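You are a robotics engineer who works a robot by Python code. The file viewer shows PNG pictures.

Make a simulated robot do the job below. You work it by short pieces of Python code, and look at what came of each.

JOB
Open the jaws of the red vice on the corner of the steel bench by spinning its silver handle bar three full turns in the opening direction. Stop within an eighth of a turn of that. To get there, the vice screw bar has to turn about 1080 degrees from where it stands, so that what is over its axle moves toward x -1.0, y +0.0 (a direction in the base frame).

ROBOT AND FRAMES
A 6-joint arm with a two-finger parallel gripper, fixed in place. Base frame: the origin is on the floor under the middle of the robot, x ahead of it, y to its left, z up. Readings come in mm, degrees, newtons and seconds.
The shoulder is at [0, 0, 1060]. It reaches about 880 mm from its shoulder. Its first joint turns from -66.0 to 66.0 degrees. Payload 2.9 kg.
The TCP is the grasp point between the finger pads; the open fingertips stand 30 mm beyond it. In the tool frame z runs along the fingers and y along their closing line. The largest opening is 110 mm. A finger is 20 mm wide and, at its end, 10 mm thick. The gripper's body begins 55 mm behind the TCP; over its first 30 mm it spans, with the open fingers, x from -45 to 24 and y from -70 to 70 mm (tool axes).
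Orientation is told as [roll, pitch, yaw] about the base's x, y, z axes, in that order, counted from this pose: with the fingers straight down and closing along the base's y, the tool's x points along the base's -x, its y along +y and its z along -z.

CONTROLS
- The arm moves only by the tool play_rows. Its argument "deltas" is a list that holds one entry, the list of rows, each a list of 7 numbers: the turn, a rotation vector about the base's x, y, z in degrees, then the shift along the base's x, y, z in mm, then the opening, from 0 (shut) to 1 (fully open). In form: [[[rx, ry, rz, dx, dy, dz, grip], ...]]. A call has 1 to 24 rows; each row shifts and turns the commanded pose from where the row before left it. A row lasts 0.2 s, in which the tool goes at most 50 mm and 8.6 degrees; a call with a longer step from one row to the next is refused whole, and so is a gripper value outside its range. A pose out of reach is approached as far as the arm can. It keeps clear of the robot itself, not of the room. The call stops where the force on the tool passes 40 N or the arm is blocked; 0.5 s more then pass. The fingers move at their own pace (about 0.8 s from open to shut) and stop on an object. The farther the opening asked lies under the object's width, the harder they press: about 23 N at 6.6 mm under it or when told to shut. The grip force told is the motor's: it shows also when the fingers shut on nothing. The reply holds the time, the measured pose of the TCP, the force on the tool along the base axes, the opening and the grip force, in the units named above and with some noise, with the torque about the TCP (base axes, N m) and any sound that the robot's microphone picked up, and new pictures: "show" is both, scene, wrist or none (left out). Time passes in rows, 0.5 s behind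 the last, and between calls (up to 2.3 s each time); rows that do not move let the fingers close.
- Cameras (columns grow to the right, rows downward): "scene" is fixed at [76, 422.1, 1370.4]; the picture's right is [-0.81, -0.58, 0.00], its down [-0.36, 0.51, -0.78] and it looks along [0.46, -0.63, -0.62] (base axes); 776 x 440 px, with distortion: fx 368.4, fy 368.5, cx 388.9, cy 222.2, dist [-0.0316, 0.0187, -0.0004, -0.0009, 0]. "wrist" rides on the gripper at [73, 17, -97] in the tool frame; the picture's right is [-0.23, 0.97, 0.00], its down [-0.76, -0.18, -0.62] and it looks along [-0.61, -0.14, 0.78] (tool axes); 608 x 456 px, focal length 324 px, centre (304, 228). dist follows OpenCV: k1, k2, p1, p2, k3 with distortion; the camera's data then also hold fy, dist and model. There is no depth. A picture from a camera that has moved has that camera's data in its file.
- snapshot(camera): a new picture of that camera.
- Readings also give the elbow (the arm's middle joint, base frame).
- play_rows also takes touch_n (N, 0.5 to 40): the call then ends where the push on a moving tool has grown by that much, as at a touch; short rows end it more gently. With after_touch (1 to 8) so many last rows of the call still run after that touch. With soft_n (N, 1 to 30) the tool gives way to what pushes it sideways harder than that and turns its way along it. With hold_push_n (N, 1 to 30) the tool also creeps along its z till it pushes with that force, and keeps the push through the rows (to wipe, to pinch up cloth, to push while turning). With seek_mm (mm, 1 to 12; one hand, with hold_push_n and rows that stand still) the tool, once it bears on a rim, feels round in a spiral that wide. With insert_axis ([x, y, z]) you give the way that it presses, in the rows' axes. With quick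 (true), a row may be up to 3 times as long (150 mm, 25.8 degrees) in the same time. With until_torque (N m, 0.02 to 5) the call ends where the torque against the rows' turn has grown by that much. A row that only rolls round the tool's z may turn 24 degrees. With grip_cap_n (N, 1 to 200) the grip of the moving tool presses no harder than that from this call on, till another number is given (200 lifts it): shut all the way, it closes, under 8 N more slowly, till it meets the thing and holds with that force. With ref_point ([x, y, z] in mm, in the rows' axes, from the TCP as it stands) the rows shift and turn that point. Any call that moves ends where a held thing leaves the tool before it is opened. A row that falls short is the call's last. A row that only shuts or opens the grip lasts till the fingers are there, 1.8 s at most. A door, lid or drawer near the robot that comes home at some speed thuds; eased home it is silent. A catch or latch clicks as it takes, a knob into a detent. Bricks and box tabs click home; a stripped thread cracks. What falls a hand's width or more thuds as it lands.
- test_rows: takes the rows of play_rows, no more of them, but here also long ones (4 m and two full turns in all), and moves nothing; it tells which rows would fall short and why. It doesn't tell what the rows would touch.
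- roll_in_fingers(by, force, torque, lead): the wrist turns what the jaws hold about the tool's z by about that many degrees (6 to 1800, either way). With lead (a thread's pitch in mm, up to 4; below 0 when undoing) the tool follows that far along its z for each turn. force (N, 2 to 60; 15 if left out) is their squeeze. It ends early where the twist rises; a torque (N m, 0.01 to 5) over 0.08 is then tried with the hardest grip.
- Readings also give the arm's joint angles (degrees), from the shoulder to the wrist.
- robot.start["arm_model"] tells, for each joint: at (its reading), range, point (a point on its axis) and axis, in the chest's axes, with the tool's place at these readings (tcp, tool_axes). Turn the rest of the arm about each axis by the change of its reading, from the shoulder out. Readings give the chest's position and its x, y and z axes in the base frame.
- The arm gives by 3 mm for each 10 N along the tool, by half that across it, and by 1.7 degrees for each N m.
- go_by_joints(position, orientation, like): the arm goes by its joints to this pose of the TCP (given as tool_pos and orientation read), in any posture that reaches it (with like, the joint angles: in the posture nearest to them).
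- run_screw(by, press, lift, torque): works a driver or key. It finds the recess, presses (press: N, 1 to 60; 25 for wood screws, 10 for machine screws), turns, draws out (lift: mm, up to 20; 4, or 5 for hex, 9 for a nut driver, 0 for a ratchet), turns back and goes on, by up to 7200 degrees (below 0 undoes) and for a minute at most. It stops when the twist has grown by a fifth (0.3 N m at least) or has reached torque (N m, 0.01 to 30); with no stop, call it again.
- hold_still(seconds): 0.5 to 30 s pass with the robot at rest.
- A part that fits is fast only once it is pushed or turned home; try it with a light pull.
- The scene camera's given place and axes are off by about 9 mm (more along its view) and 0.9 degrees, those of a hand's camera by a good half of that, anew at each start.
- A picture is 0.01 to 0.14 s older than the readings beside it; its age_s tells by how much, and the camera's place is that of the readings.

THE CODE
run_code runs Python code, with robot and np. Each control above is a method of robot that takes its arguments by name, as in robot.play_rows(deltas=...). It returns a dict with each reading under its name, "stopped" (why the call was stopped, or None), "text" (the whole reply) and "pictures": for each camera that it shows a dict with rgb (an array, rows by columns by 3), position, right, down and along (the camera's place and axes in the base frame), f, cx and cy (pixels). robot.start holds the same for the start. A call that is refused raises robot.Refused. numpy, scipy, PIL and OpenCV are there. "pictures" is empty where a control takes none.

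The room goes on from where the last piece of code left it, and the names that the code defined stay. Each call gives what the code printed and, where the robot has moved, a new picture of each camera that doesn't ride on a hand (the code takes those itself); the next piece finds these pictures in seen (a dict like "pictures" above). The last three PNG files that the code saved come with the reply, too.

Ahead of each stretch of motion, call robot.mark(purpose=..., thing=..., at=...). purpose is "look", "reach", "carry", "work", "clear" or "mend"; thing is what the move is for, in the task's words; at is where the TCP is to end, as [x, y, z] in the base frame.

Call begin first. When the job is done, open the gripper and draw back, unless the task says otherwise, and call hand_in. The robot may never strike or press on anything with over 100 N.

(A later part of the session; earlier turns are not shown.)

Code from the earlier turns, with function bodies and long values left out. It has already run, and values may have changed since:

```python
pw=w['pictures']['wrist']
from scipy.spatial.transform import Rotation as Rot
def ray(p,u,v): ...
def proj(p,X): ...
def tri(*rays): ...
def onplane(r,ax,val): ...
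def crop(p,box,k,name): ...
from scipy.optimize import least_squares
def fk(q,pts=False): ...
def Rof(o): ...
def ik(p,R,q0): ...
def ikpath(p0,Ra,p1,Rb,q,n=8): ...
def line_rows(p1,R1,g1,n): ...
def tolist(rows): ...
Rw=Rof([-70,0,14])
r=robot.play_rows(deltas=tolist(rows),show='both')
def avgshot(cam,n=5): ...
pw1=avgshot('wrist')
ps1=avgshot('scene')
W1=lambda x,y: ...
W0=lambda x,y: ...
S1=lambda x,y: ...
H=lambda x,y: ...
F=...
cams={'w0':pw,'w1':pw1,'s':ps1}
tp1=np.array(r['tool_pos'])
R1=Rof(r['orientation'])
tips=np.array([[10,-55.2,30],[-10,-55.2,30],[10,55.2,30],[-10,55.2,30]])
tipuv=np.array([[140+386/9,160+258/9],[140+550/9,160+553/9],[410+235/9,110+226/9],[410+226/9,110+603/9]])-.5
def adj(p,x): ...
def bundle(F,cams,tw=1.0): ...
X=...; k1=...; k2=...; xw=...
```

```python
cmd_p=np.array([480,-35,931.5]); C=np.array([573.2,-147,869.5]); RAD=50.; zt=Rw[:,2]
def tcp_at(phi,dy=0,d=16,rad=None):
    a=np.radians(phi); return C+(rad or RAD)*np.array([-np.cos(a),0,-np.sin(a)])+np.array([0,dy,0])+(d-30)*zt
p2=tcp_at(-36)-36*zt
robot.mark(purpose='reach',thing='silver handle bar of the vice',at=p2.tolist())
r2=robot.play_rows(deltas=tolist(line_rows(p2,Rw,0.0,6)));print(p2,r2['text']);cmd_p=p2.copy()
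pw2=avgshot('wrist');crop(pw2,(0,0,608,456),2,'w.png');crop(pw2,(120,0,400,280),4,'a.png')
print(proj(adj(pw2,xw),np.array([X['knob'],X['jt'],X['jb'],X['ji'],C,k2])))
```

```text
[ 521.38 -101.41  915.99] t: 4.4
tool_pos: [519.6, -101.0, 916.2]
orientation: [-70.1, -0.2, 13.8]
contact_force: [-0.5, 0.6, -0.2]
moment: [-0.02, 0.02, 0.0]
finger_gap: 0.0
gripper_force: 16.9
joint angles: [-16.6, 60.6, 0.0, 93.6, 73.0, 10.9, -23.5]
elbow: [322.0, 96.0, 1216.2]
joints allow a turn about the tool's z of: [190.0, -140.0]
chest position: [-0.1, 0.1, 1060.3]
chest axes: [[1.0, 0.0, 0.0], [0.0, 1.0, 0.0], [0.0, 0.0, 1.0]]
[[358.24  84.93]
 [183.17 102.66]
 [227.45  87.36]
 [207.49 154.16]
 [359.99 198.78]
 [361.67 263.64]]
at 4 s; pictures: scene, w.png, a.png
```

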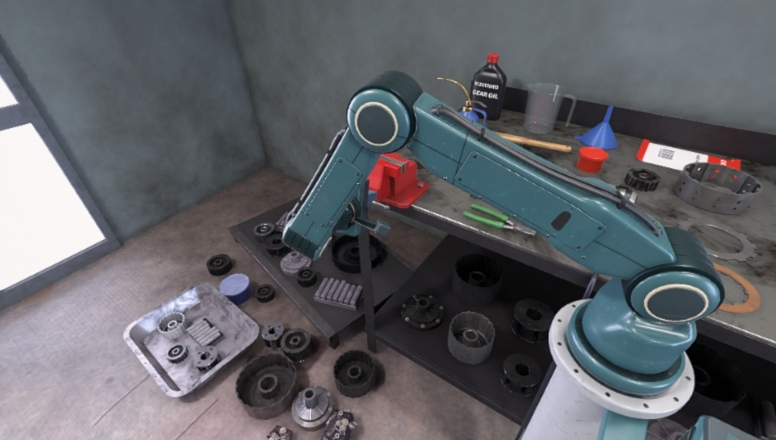

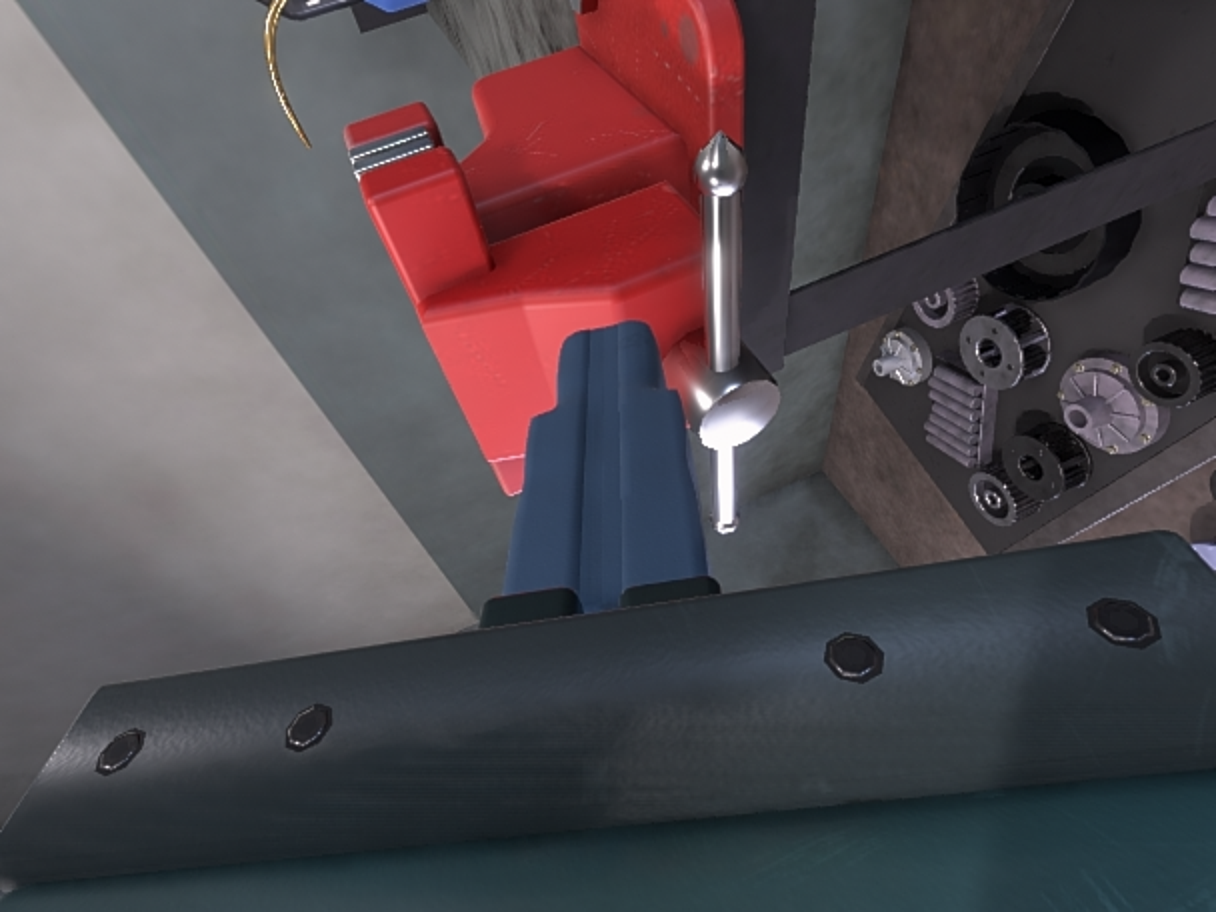

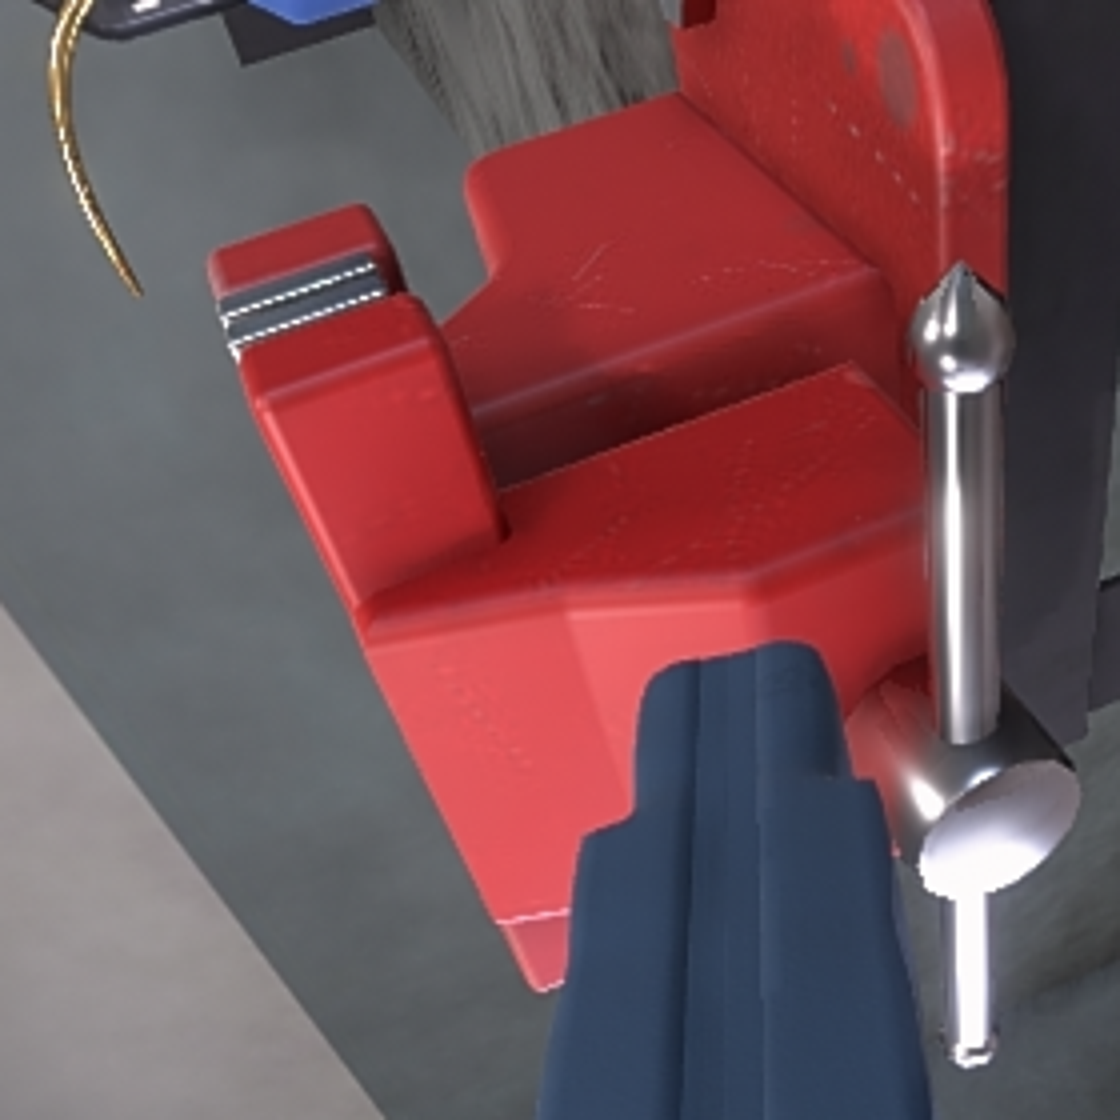

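```python
def go(points,**kw):
    global cmd_p
    P=np.vstack([cmd_p,points]);rows=[[0,0,0,*d,0.0] for d in np.diff(P,axis=0)]
    r=robot.play_rows(deltas=tolist(rows),**kw)
    cmd_p=P[-1].copy() if not r['stopped'] else np.array(r['tool_pos'],float)
    print(r['stopped'],P[-1]);print(r['text']);return r
pts=[tcp_at(-36)-k*zt for k in (31,26,21,16,11)]+[tcp_at(-35)-6.3*zt,tcp_at(-32.5)-2.3*zt]+[tcp_at(a,dy=max(0,a+18)*3/360) for a in np.linspace(-28,62,17)]
robot.mark(purpose='work',thing='silver handle bar of the vice',at=pts[-1].tolist())
r3=go(pts,touch_n=25)
pw3=avgshot('wrist');crop(pw3,(0,0,608,456),2,'w.png')
```

```text
None [ 546.54 -133.57  830.14]
t: 9.6
tool_pos: [545.1, -134.7, 830.2]
orientation: [-70.2, -0.2, 13.7]
contact_force: [-0.1, -0.6, 1.6]
moment: [-0.07, -0.01, -0.03]
finger_gap: 0.0
gripper_force: 17.3
joint angles: [-12.1, 74.0, 0.0, 81.7, 71.2, 6.6, -23.3]
elbow: [353.6, 76.3, 1134.1]
joints allow a turn about the tool's z of: [190.0, -140.0]
chest position: [-0.1, 0.1, 1060.3]
chest axes: [[1.0, 0.0, 0.0], [0.0, 1.0, 0.0], [0.0, 0.0, 1.0]]
at 10 s; pictures: scene, w.png
```

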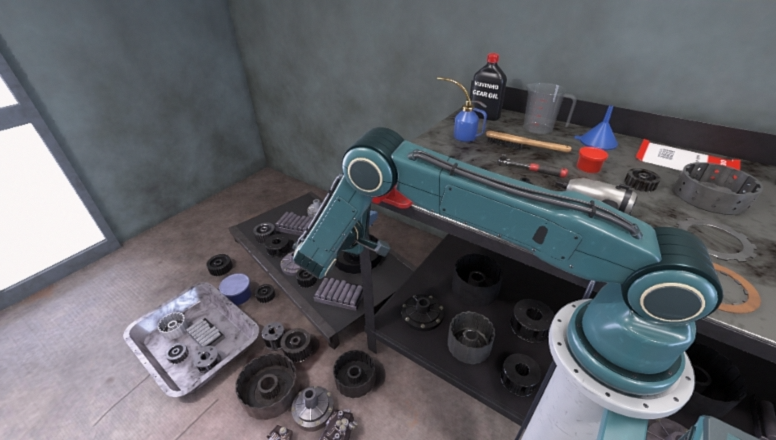

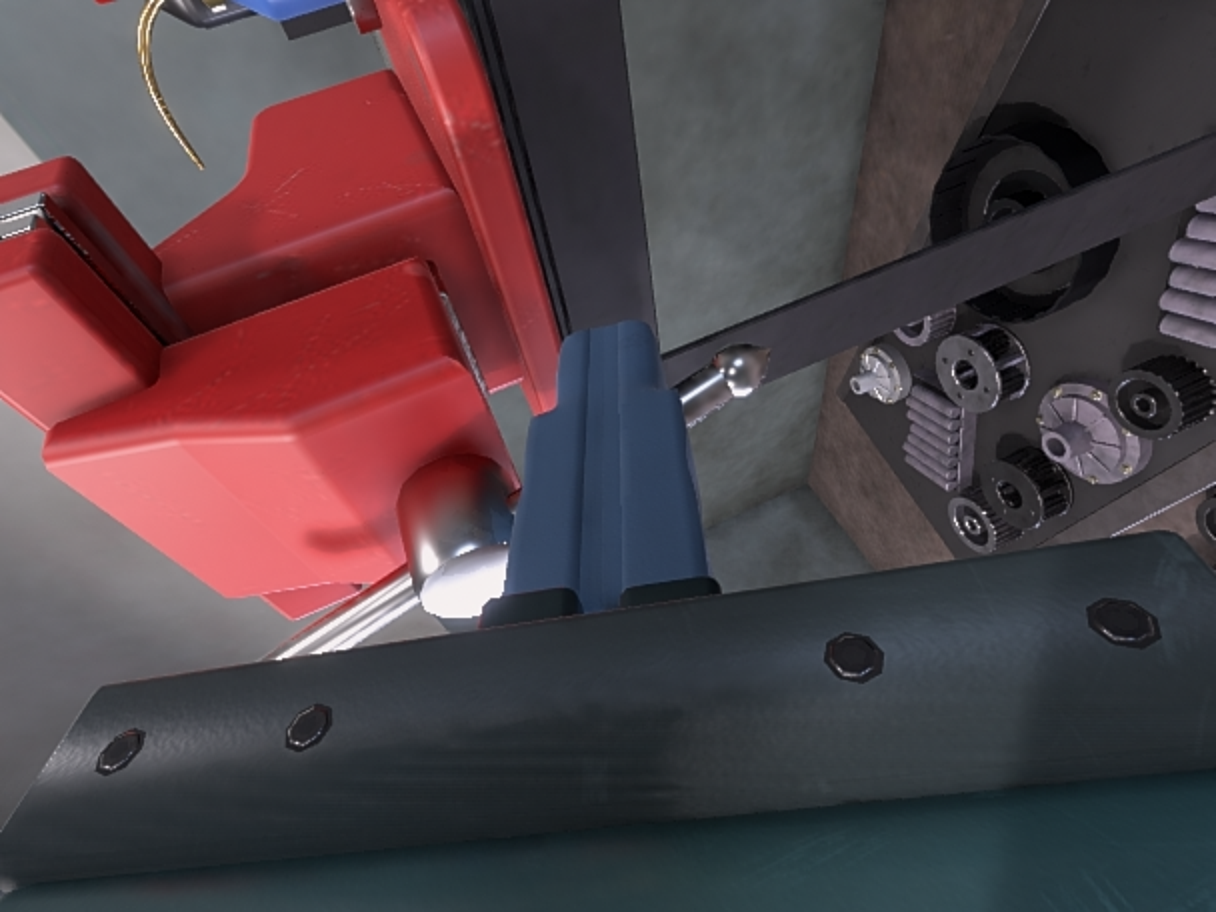

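```python
def knob(p,uv,dy):
    K=onplane(ray(adj(p,xw),*uv),1,C[1]+dy);v=K-C
    return K,np.hypot(v[0],v[2]),np.degrees(np.arctan2(-v[2],-v[0]))
for dy in (0,1,2,3): print(knob(pw3,H(740,370),dy))
print(proj(adj(pw3,xw),np.array([X['jb'],X['ji2'],X['ji'],X['jb']+[0,2,0],C+[0,10,0]]))*2+1)
```

```text
(array([ 553.85, -147.  ,  796.02]), np.float64(75.98507623520115), np.float64(75.24794787666572))
(array([ 552.7 , -146.  ,  796.59]), np.float64(75.73456139009221), np.float64(74.29806914571888))
(array([ 551.56, -145.  ,  797.16]), np.float64(75.50499674122027), np.float64(73.34215029156813))
(array([ 550.41, -144.  ,  797.74]), np.float64(75.29657390808326), np.float64(72.38067049803728))
[[ 24.31 262.41]
 [131.4  383.23]
 [ 33.4  430.06]
 [ 22.38 267.83]
 [457.58 587.41]]
at 10 s; pictures: none, as the robot has not moved
```

```python
pts=[tcp_at(a,dy=(a+18)*4/360) for a in np.linspace(62,343,22)[1:]]
robot.mark(purpose='work',thing='silver handle bar of the vice',at=pts[-1].tolist())
r4=go(pts)
pw4=avgshot('wrist');crop(pw4,(0,0,608,456),2,'w.png')
print(proj(adj(pw4,xw),np.array([X['knob']+[0,4,0],X['jt']+[0,4,0],X['jb']+[0,4,0],X['ji']+[0,4,0],X['spot']]))*2+1)
```

```text
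None [ 522.2  -130.22  888.91]
t: 14.2
tool_pos: [523.0, -133.1, 890.8]
orientation: [-70.3, -0.2, 14.1]
contact_force: [1.4, -2.9, 1.2]
moment: [-0.03, 0.02, -0.02]
finger_gap: 0.0
gripper_force: 17.2
joint angles: [-12.9, 63.6, 0.0, 93.5, 71.3, 6.4, -21.8]
elbow: [333.8, 76.5, 1197.3]
joints allow a turn about the tool's z of: [190.0, -150.0]
chest position: [-0.1, 0.1, 1060.3]
chest axes: [[1.0, 0.0, 0.0], [0.0, 1.0, 0.0], [0.0, 0.0, 1.0]]
[[685.33 289.08]
 [279.61 302.73]
 [385.5  264.86]
 [348.52 407.33]
 [653.63  90.38]]
at 14 s; pictures: scene, w.png
```

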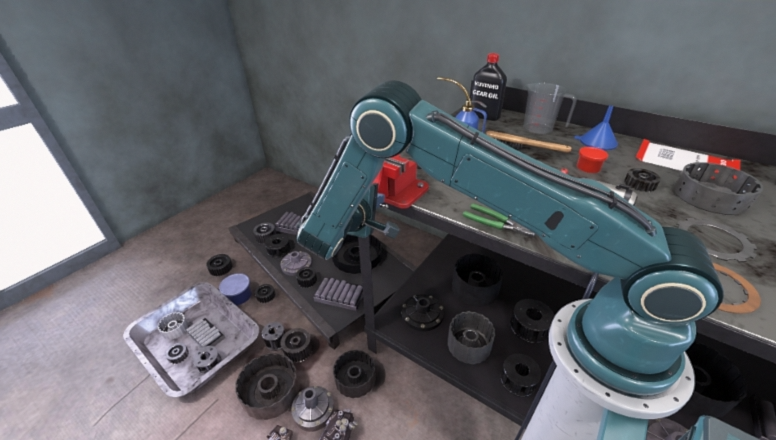

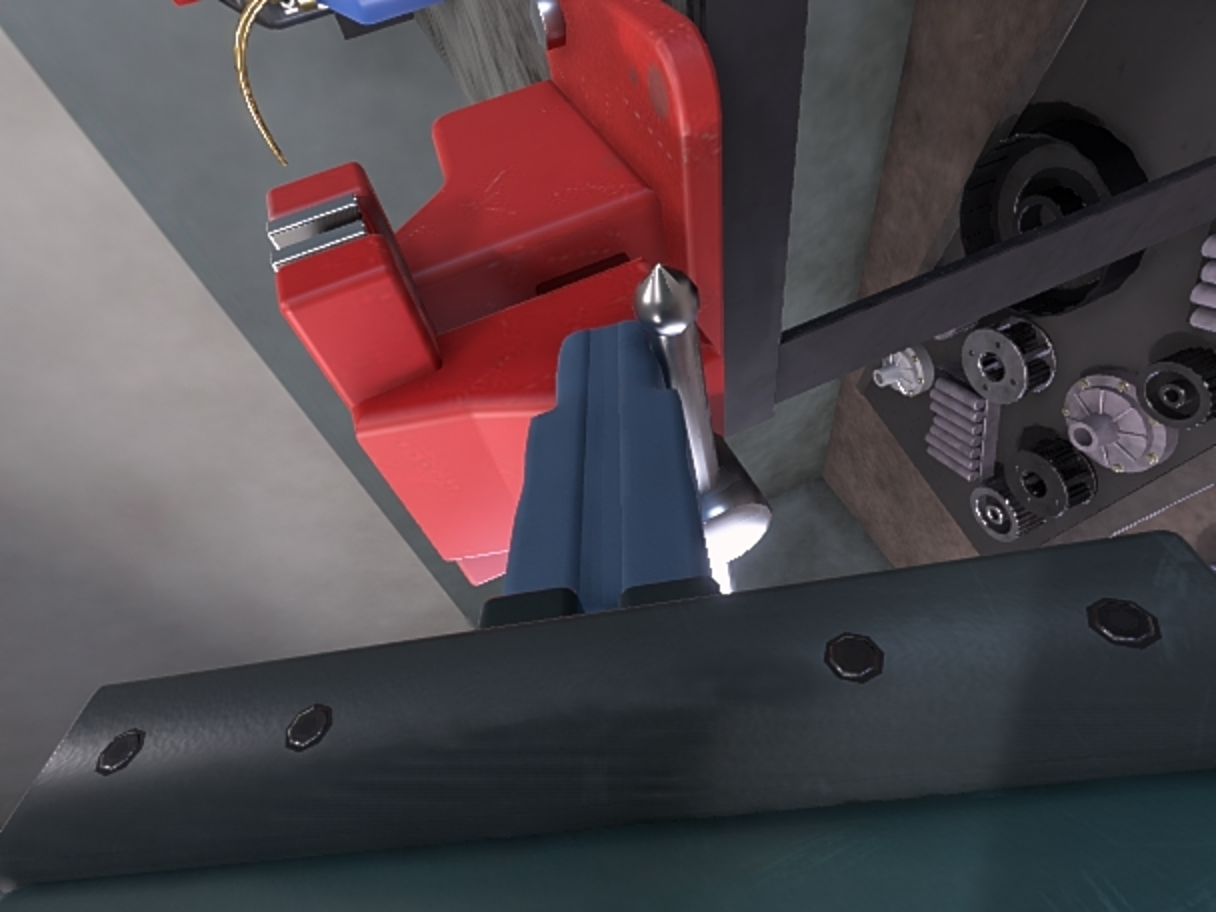

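```python
A2=lambda x,y:(120+x/4-.5,y/4-.5)
for k,u2,u4 in (('jt',A2(262,405),H(287,307)),('jb',A2(438,340),H(391,270)),('ji',A2(355,612),H(352,410)),('spot',A2(895,78),H(658,91))):
    a=onplane(ray(adj(pw2,xw),*u2),0,X[k][0]);b=onplane(ray(adj(pw4,xw),*u4),0,X[k][0]);print(k,a,b,b-a)
print(knob(pw2,A2(962,337),0))
for dy in (4,5,6,7): print(dy,knob(pw4,H(667,300),dy))
```

```text
jt [ 509.55 -203.21  942.2 ] [ 509.55 -195.25  941.9 ] [ 0.    7.96 -0.3 ]
jb [ 509.48 -204.05  917.24] [ 509.48 -194.83  917.9 ] [0.   9.23 0.66]
ji [ 542.32 -200.75  942.76] [ 542.32 -193.97  942.75] [ 0.    6.78 -0.01]
spot [ 504.99 -225.36  837.4 ] [ 504.99 -224.1   837.54] [0.   1.25 0.14]
(array([ 500.64, -147.  ,  868.5 ]), np.float64(72.57005952026975), np.float64(0.7874383929119906))
4 (array([ 501.91, -143.  ,  873.07]), np.float64(71.38399161883044), np.float64(-2.8659288671884076))
5 (array([ 501.03, -142.  ,  873.47]), np.float64(72.27702206751131), np.float64(-3.146982944792362))
6 (array([ 500.16, -141.  ,  873.87]), np.float64(73.17174918205976), np.float64(-3.4211701585844247))
7 (array([ 499.29, -140.  ,  874.27]), np.float64(74.06811147640727), np.float64(-3.688727023379534))
at 14 s; pictures: none, as the robot has not moved
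```

```python
dyf=lambda a:(a+18)*6/360-2*max(0,1-(a-343)/60)
angs=np.r_[np.linspace(343,715,25)[1:],715+np.cumsum([15.3]*21+[14,10.5,6.2])]
pts=[tcp_at(a,dy=dyf(a)) for a in angs];print(angs[-1])
robot.mark(purpose='work',thing='silver handle bar of the vice',at=pts[-1].tolist())
r5=go(pts[:24],show='wrist');pw5=r5['pictures']['wrist'];crop(pw5,(0,0,608,456),2,'a.png')
if not r5['stopped'] and np.linalg.norm(r5['contact_force'])<12:
    r6=go(pts[24:]);pw6=avgshot('wrist');crop(pw6,(0,0,608,456),2,'w.png')
```

```text
1067.0
None [ 520.21 -122.02  878.65]
t: 19.4
tool_pos: [519.2, -123.8, 879.5]
orientation: [-70.3, -0.2, 14.1]
contact_force: [0.7, -0.3, 0.9]
moment: [-0.03, 0.01, 0.01]
finger_gap: 0.0
gripper_force: 17.3
joint angles: [-14.1, 65.2, 0.0, 93.1, 71.6, 7.1, -20.4]
elbow: [332.4, 85.5, 1187.7]
joints allow a turn about the tool's z of: [190.0, -150.0]
chest position: [-0.1, 0.1, 1060.3]
chest axes: [[1.0, 0.0, 0.0], [0.0, 1.0, 0.0], [0.0, 0.0, 1.0]]
None [ 521.3  -116.15  885.54]
t: 24.7
tool_pos: [520.1, -115.5, 885.8]
orientation: [-70.3, -0.2, 14.1]
contact_force: [2.0, -0.5, 1.8]
moment: [-0.07, -0.06, 0.1]
finger_gap: 0.0
gripper_force: 17.3
joint angles: [-14.9, 64.4, 0.0, 92.8, 72.0, 8.1, -21.0]
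elbow: [332.5, 88.9, 1191.7]
joints allow a turn about the tool's z of: [190.0, -150.0]
chest position: [-0.1, 0.1, 1060.3]
chest axes: [[1.0, 0.0, 0.0], [0.0, 1.0, 0.0], [0.0, 0.0, 1.0]]
at 25 s; pictures: scene, a.png, w.png
```

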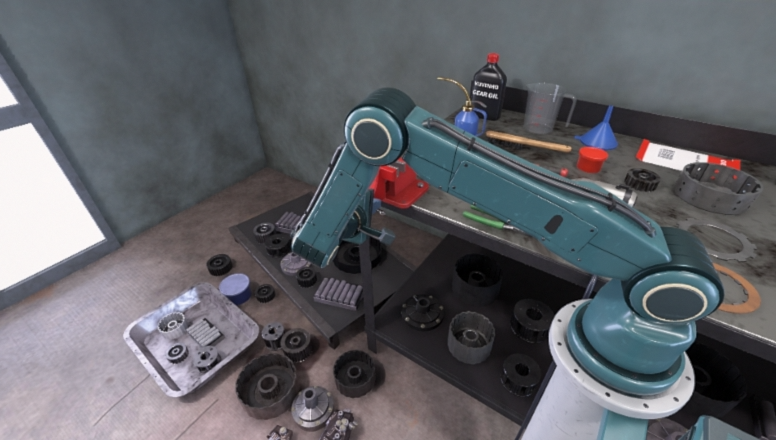

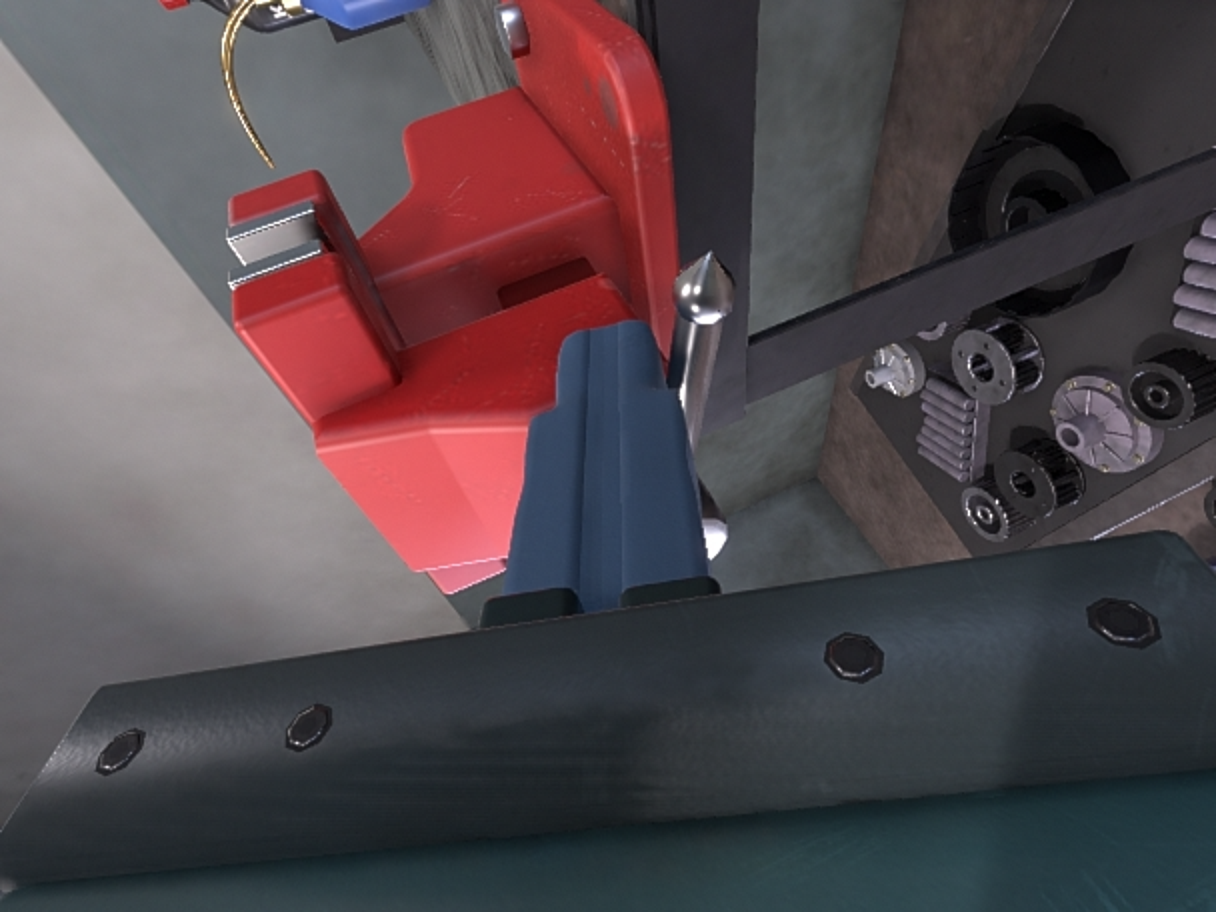

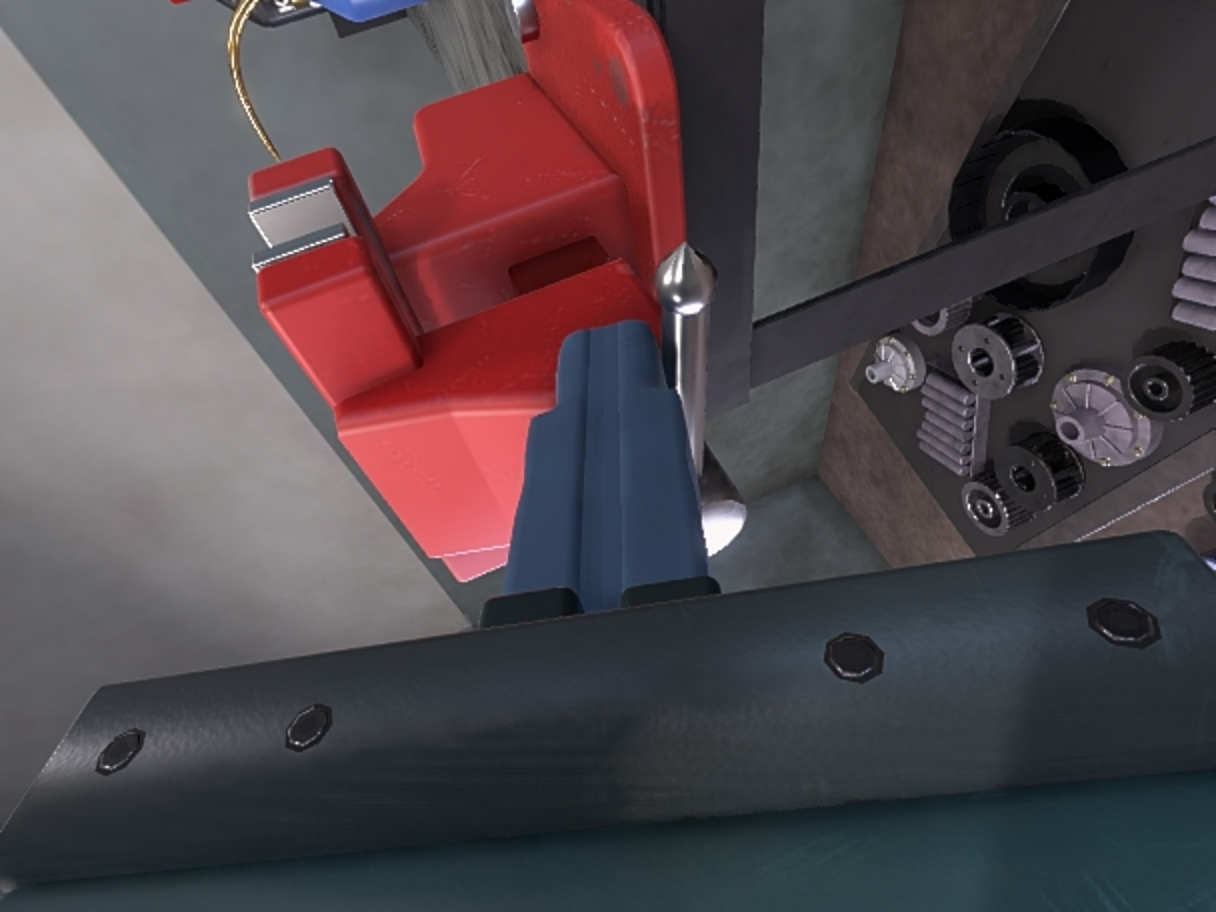

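```python
print(knob(pw5,H(704,288),12),knob(pw6,H(686,279),18))
for p,uj,us in ((pw2,A2(262,405),A2(895,78)),(pw4,H(287,307),H(658,91)),(pw5,H(241,327),H(608,102)),(pw6,H(265,307),H(619,81))):
    a=onplane(ray(adj(p,xw),*uj),0,X['jt'][0]);b=onplane(ray(adj(p,xw),*us),0,X['spot'][0]);print(a,b,(a-b)[1])
```

```text
(array([ 501.67, -135.  ,  852.47]), np.float64(73.53135232460554), np.float64(13.392715573046964)) (array([ 500.02, -129.  ,  861.57]), np.float64(73.60545488153528), np.float64(6.185065617388265))
[ 509.55 -203.21  942.2 ] [ 504.99 -225.36  837.4 ] 22.151035797228275
[ 509.55 -195.25  941.9 ] [ 504.99 -224.1   837.54] 28.855874106837575
[ 509.55 -187.46  939.88] [ 504.99 -221.86  836.35] 34.40264085314118
[ 509.55 -183.56  940.77] [ 504.99 -223.07  835.77] 39.50648310003598
at 25 s; pictures: none, as the robot has not moved
```

```python
pe=cmd_p-110*zt+np.array([0,0,25.])
rows=line_rows(pe,Rw,0.0,8)
for i in range(4,8): rows[i][6]=1.0
robot.mark(purpose='clear',thing='silver handle bar of the vice',at=pe.tolist())
r7=robot.play_rows(deltas=tolist(rows));print(r7['text']);cmd_p=pe
pw7=avgshot('wrist');crop(pw7,(0,0,608,456),2,'w.png')
print(proj(adj(pw7,xw),np.array([k1+[0,17,0],k2+[0,17,0]]))*2+1)
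```

```text
t: 26.7
tool_pos: [495.9, -15.1, 948.9]
orientation: [-70.0, -0.1, 13.8]
contact_force: [0.3, -0.4, 0.4]
moment: [-0.01, 0.0, 0.0]
finger_gap: 110.2
gripper_force: 0.1
joint angles: [-27.6, 57.2, 0.0, 94.1, 78.0, 21.1, -23.9]
elbow: [288.1, 151.4, 1237.1]
joints allow a turn about the tool's z of: [190.0, -140.0]
chest position: [-0.1, 0.1, 1060.3]
chest axes: [[1.0, 0.0, 0.0], [0.0, 1.0, 0.0], [0.0, 0.0, 1.0]]
[[698.39 111.48]
 [710.13 417.73]]
at 27 s; pictures: scene, w.png
```

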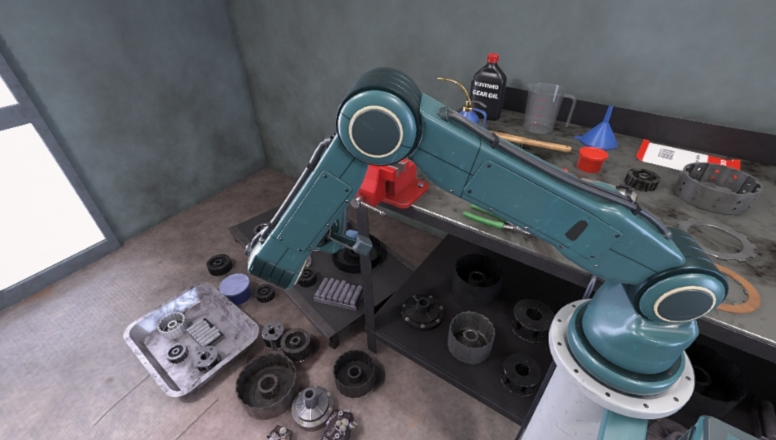

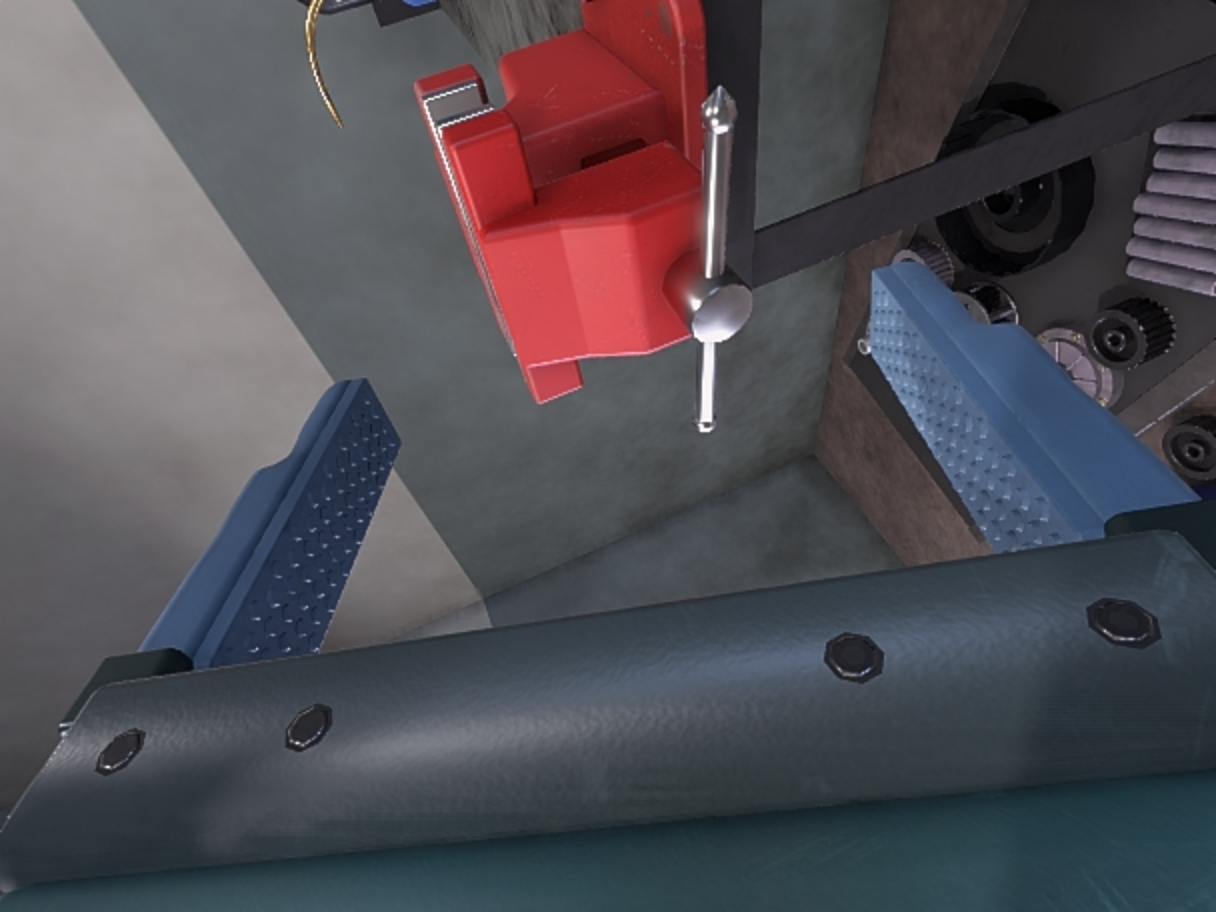

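Request:
hand_in()

```text
Handed in.
```

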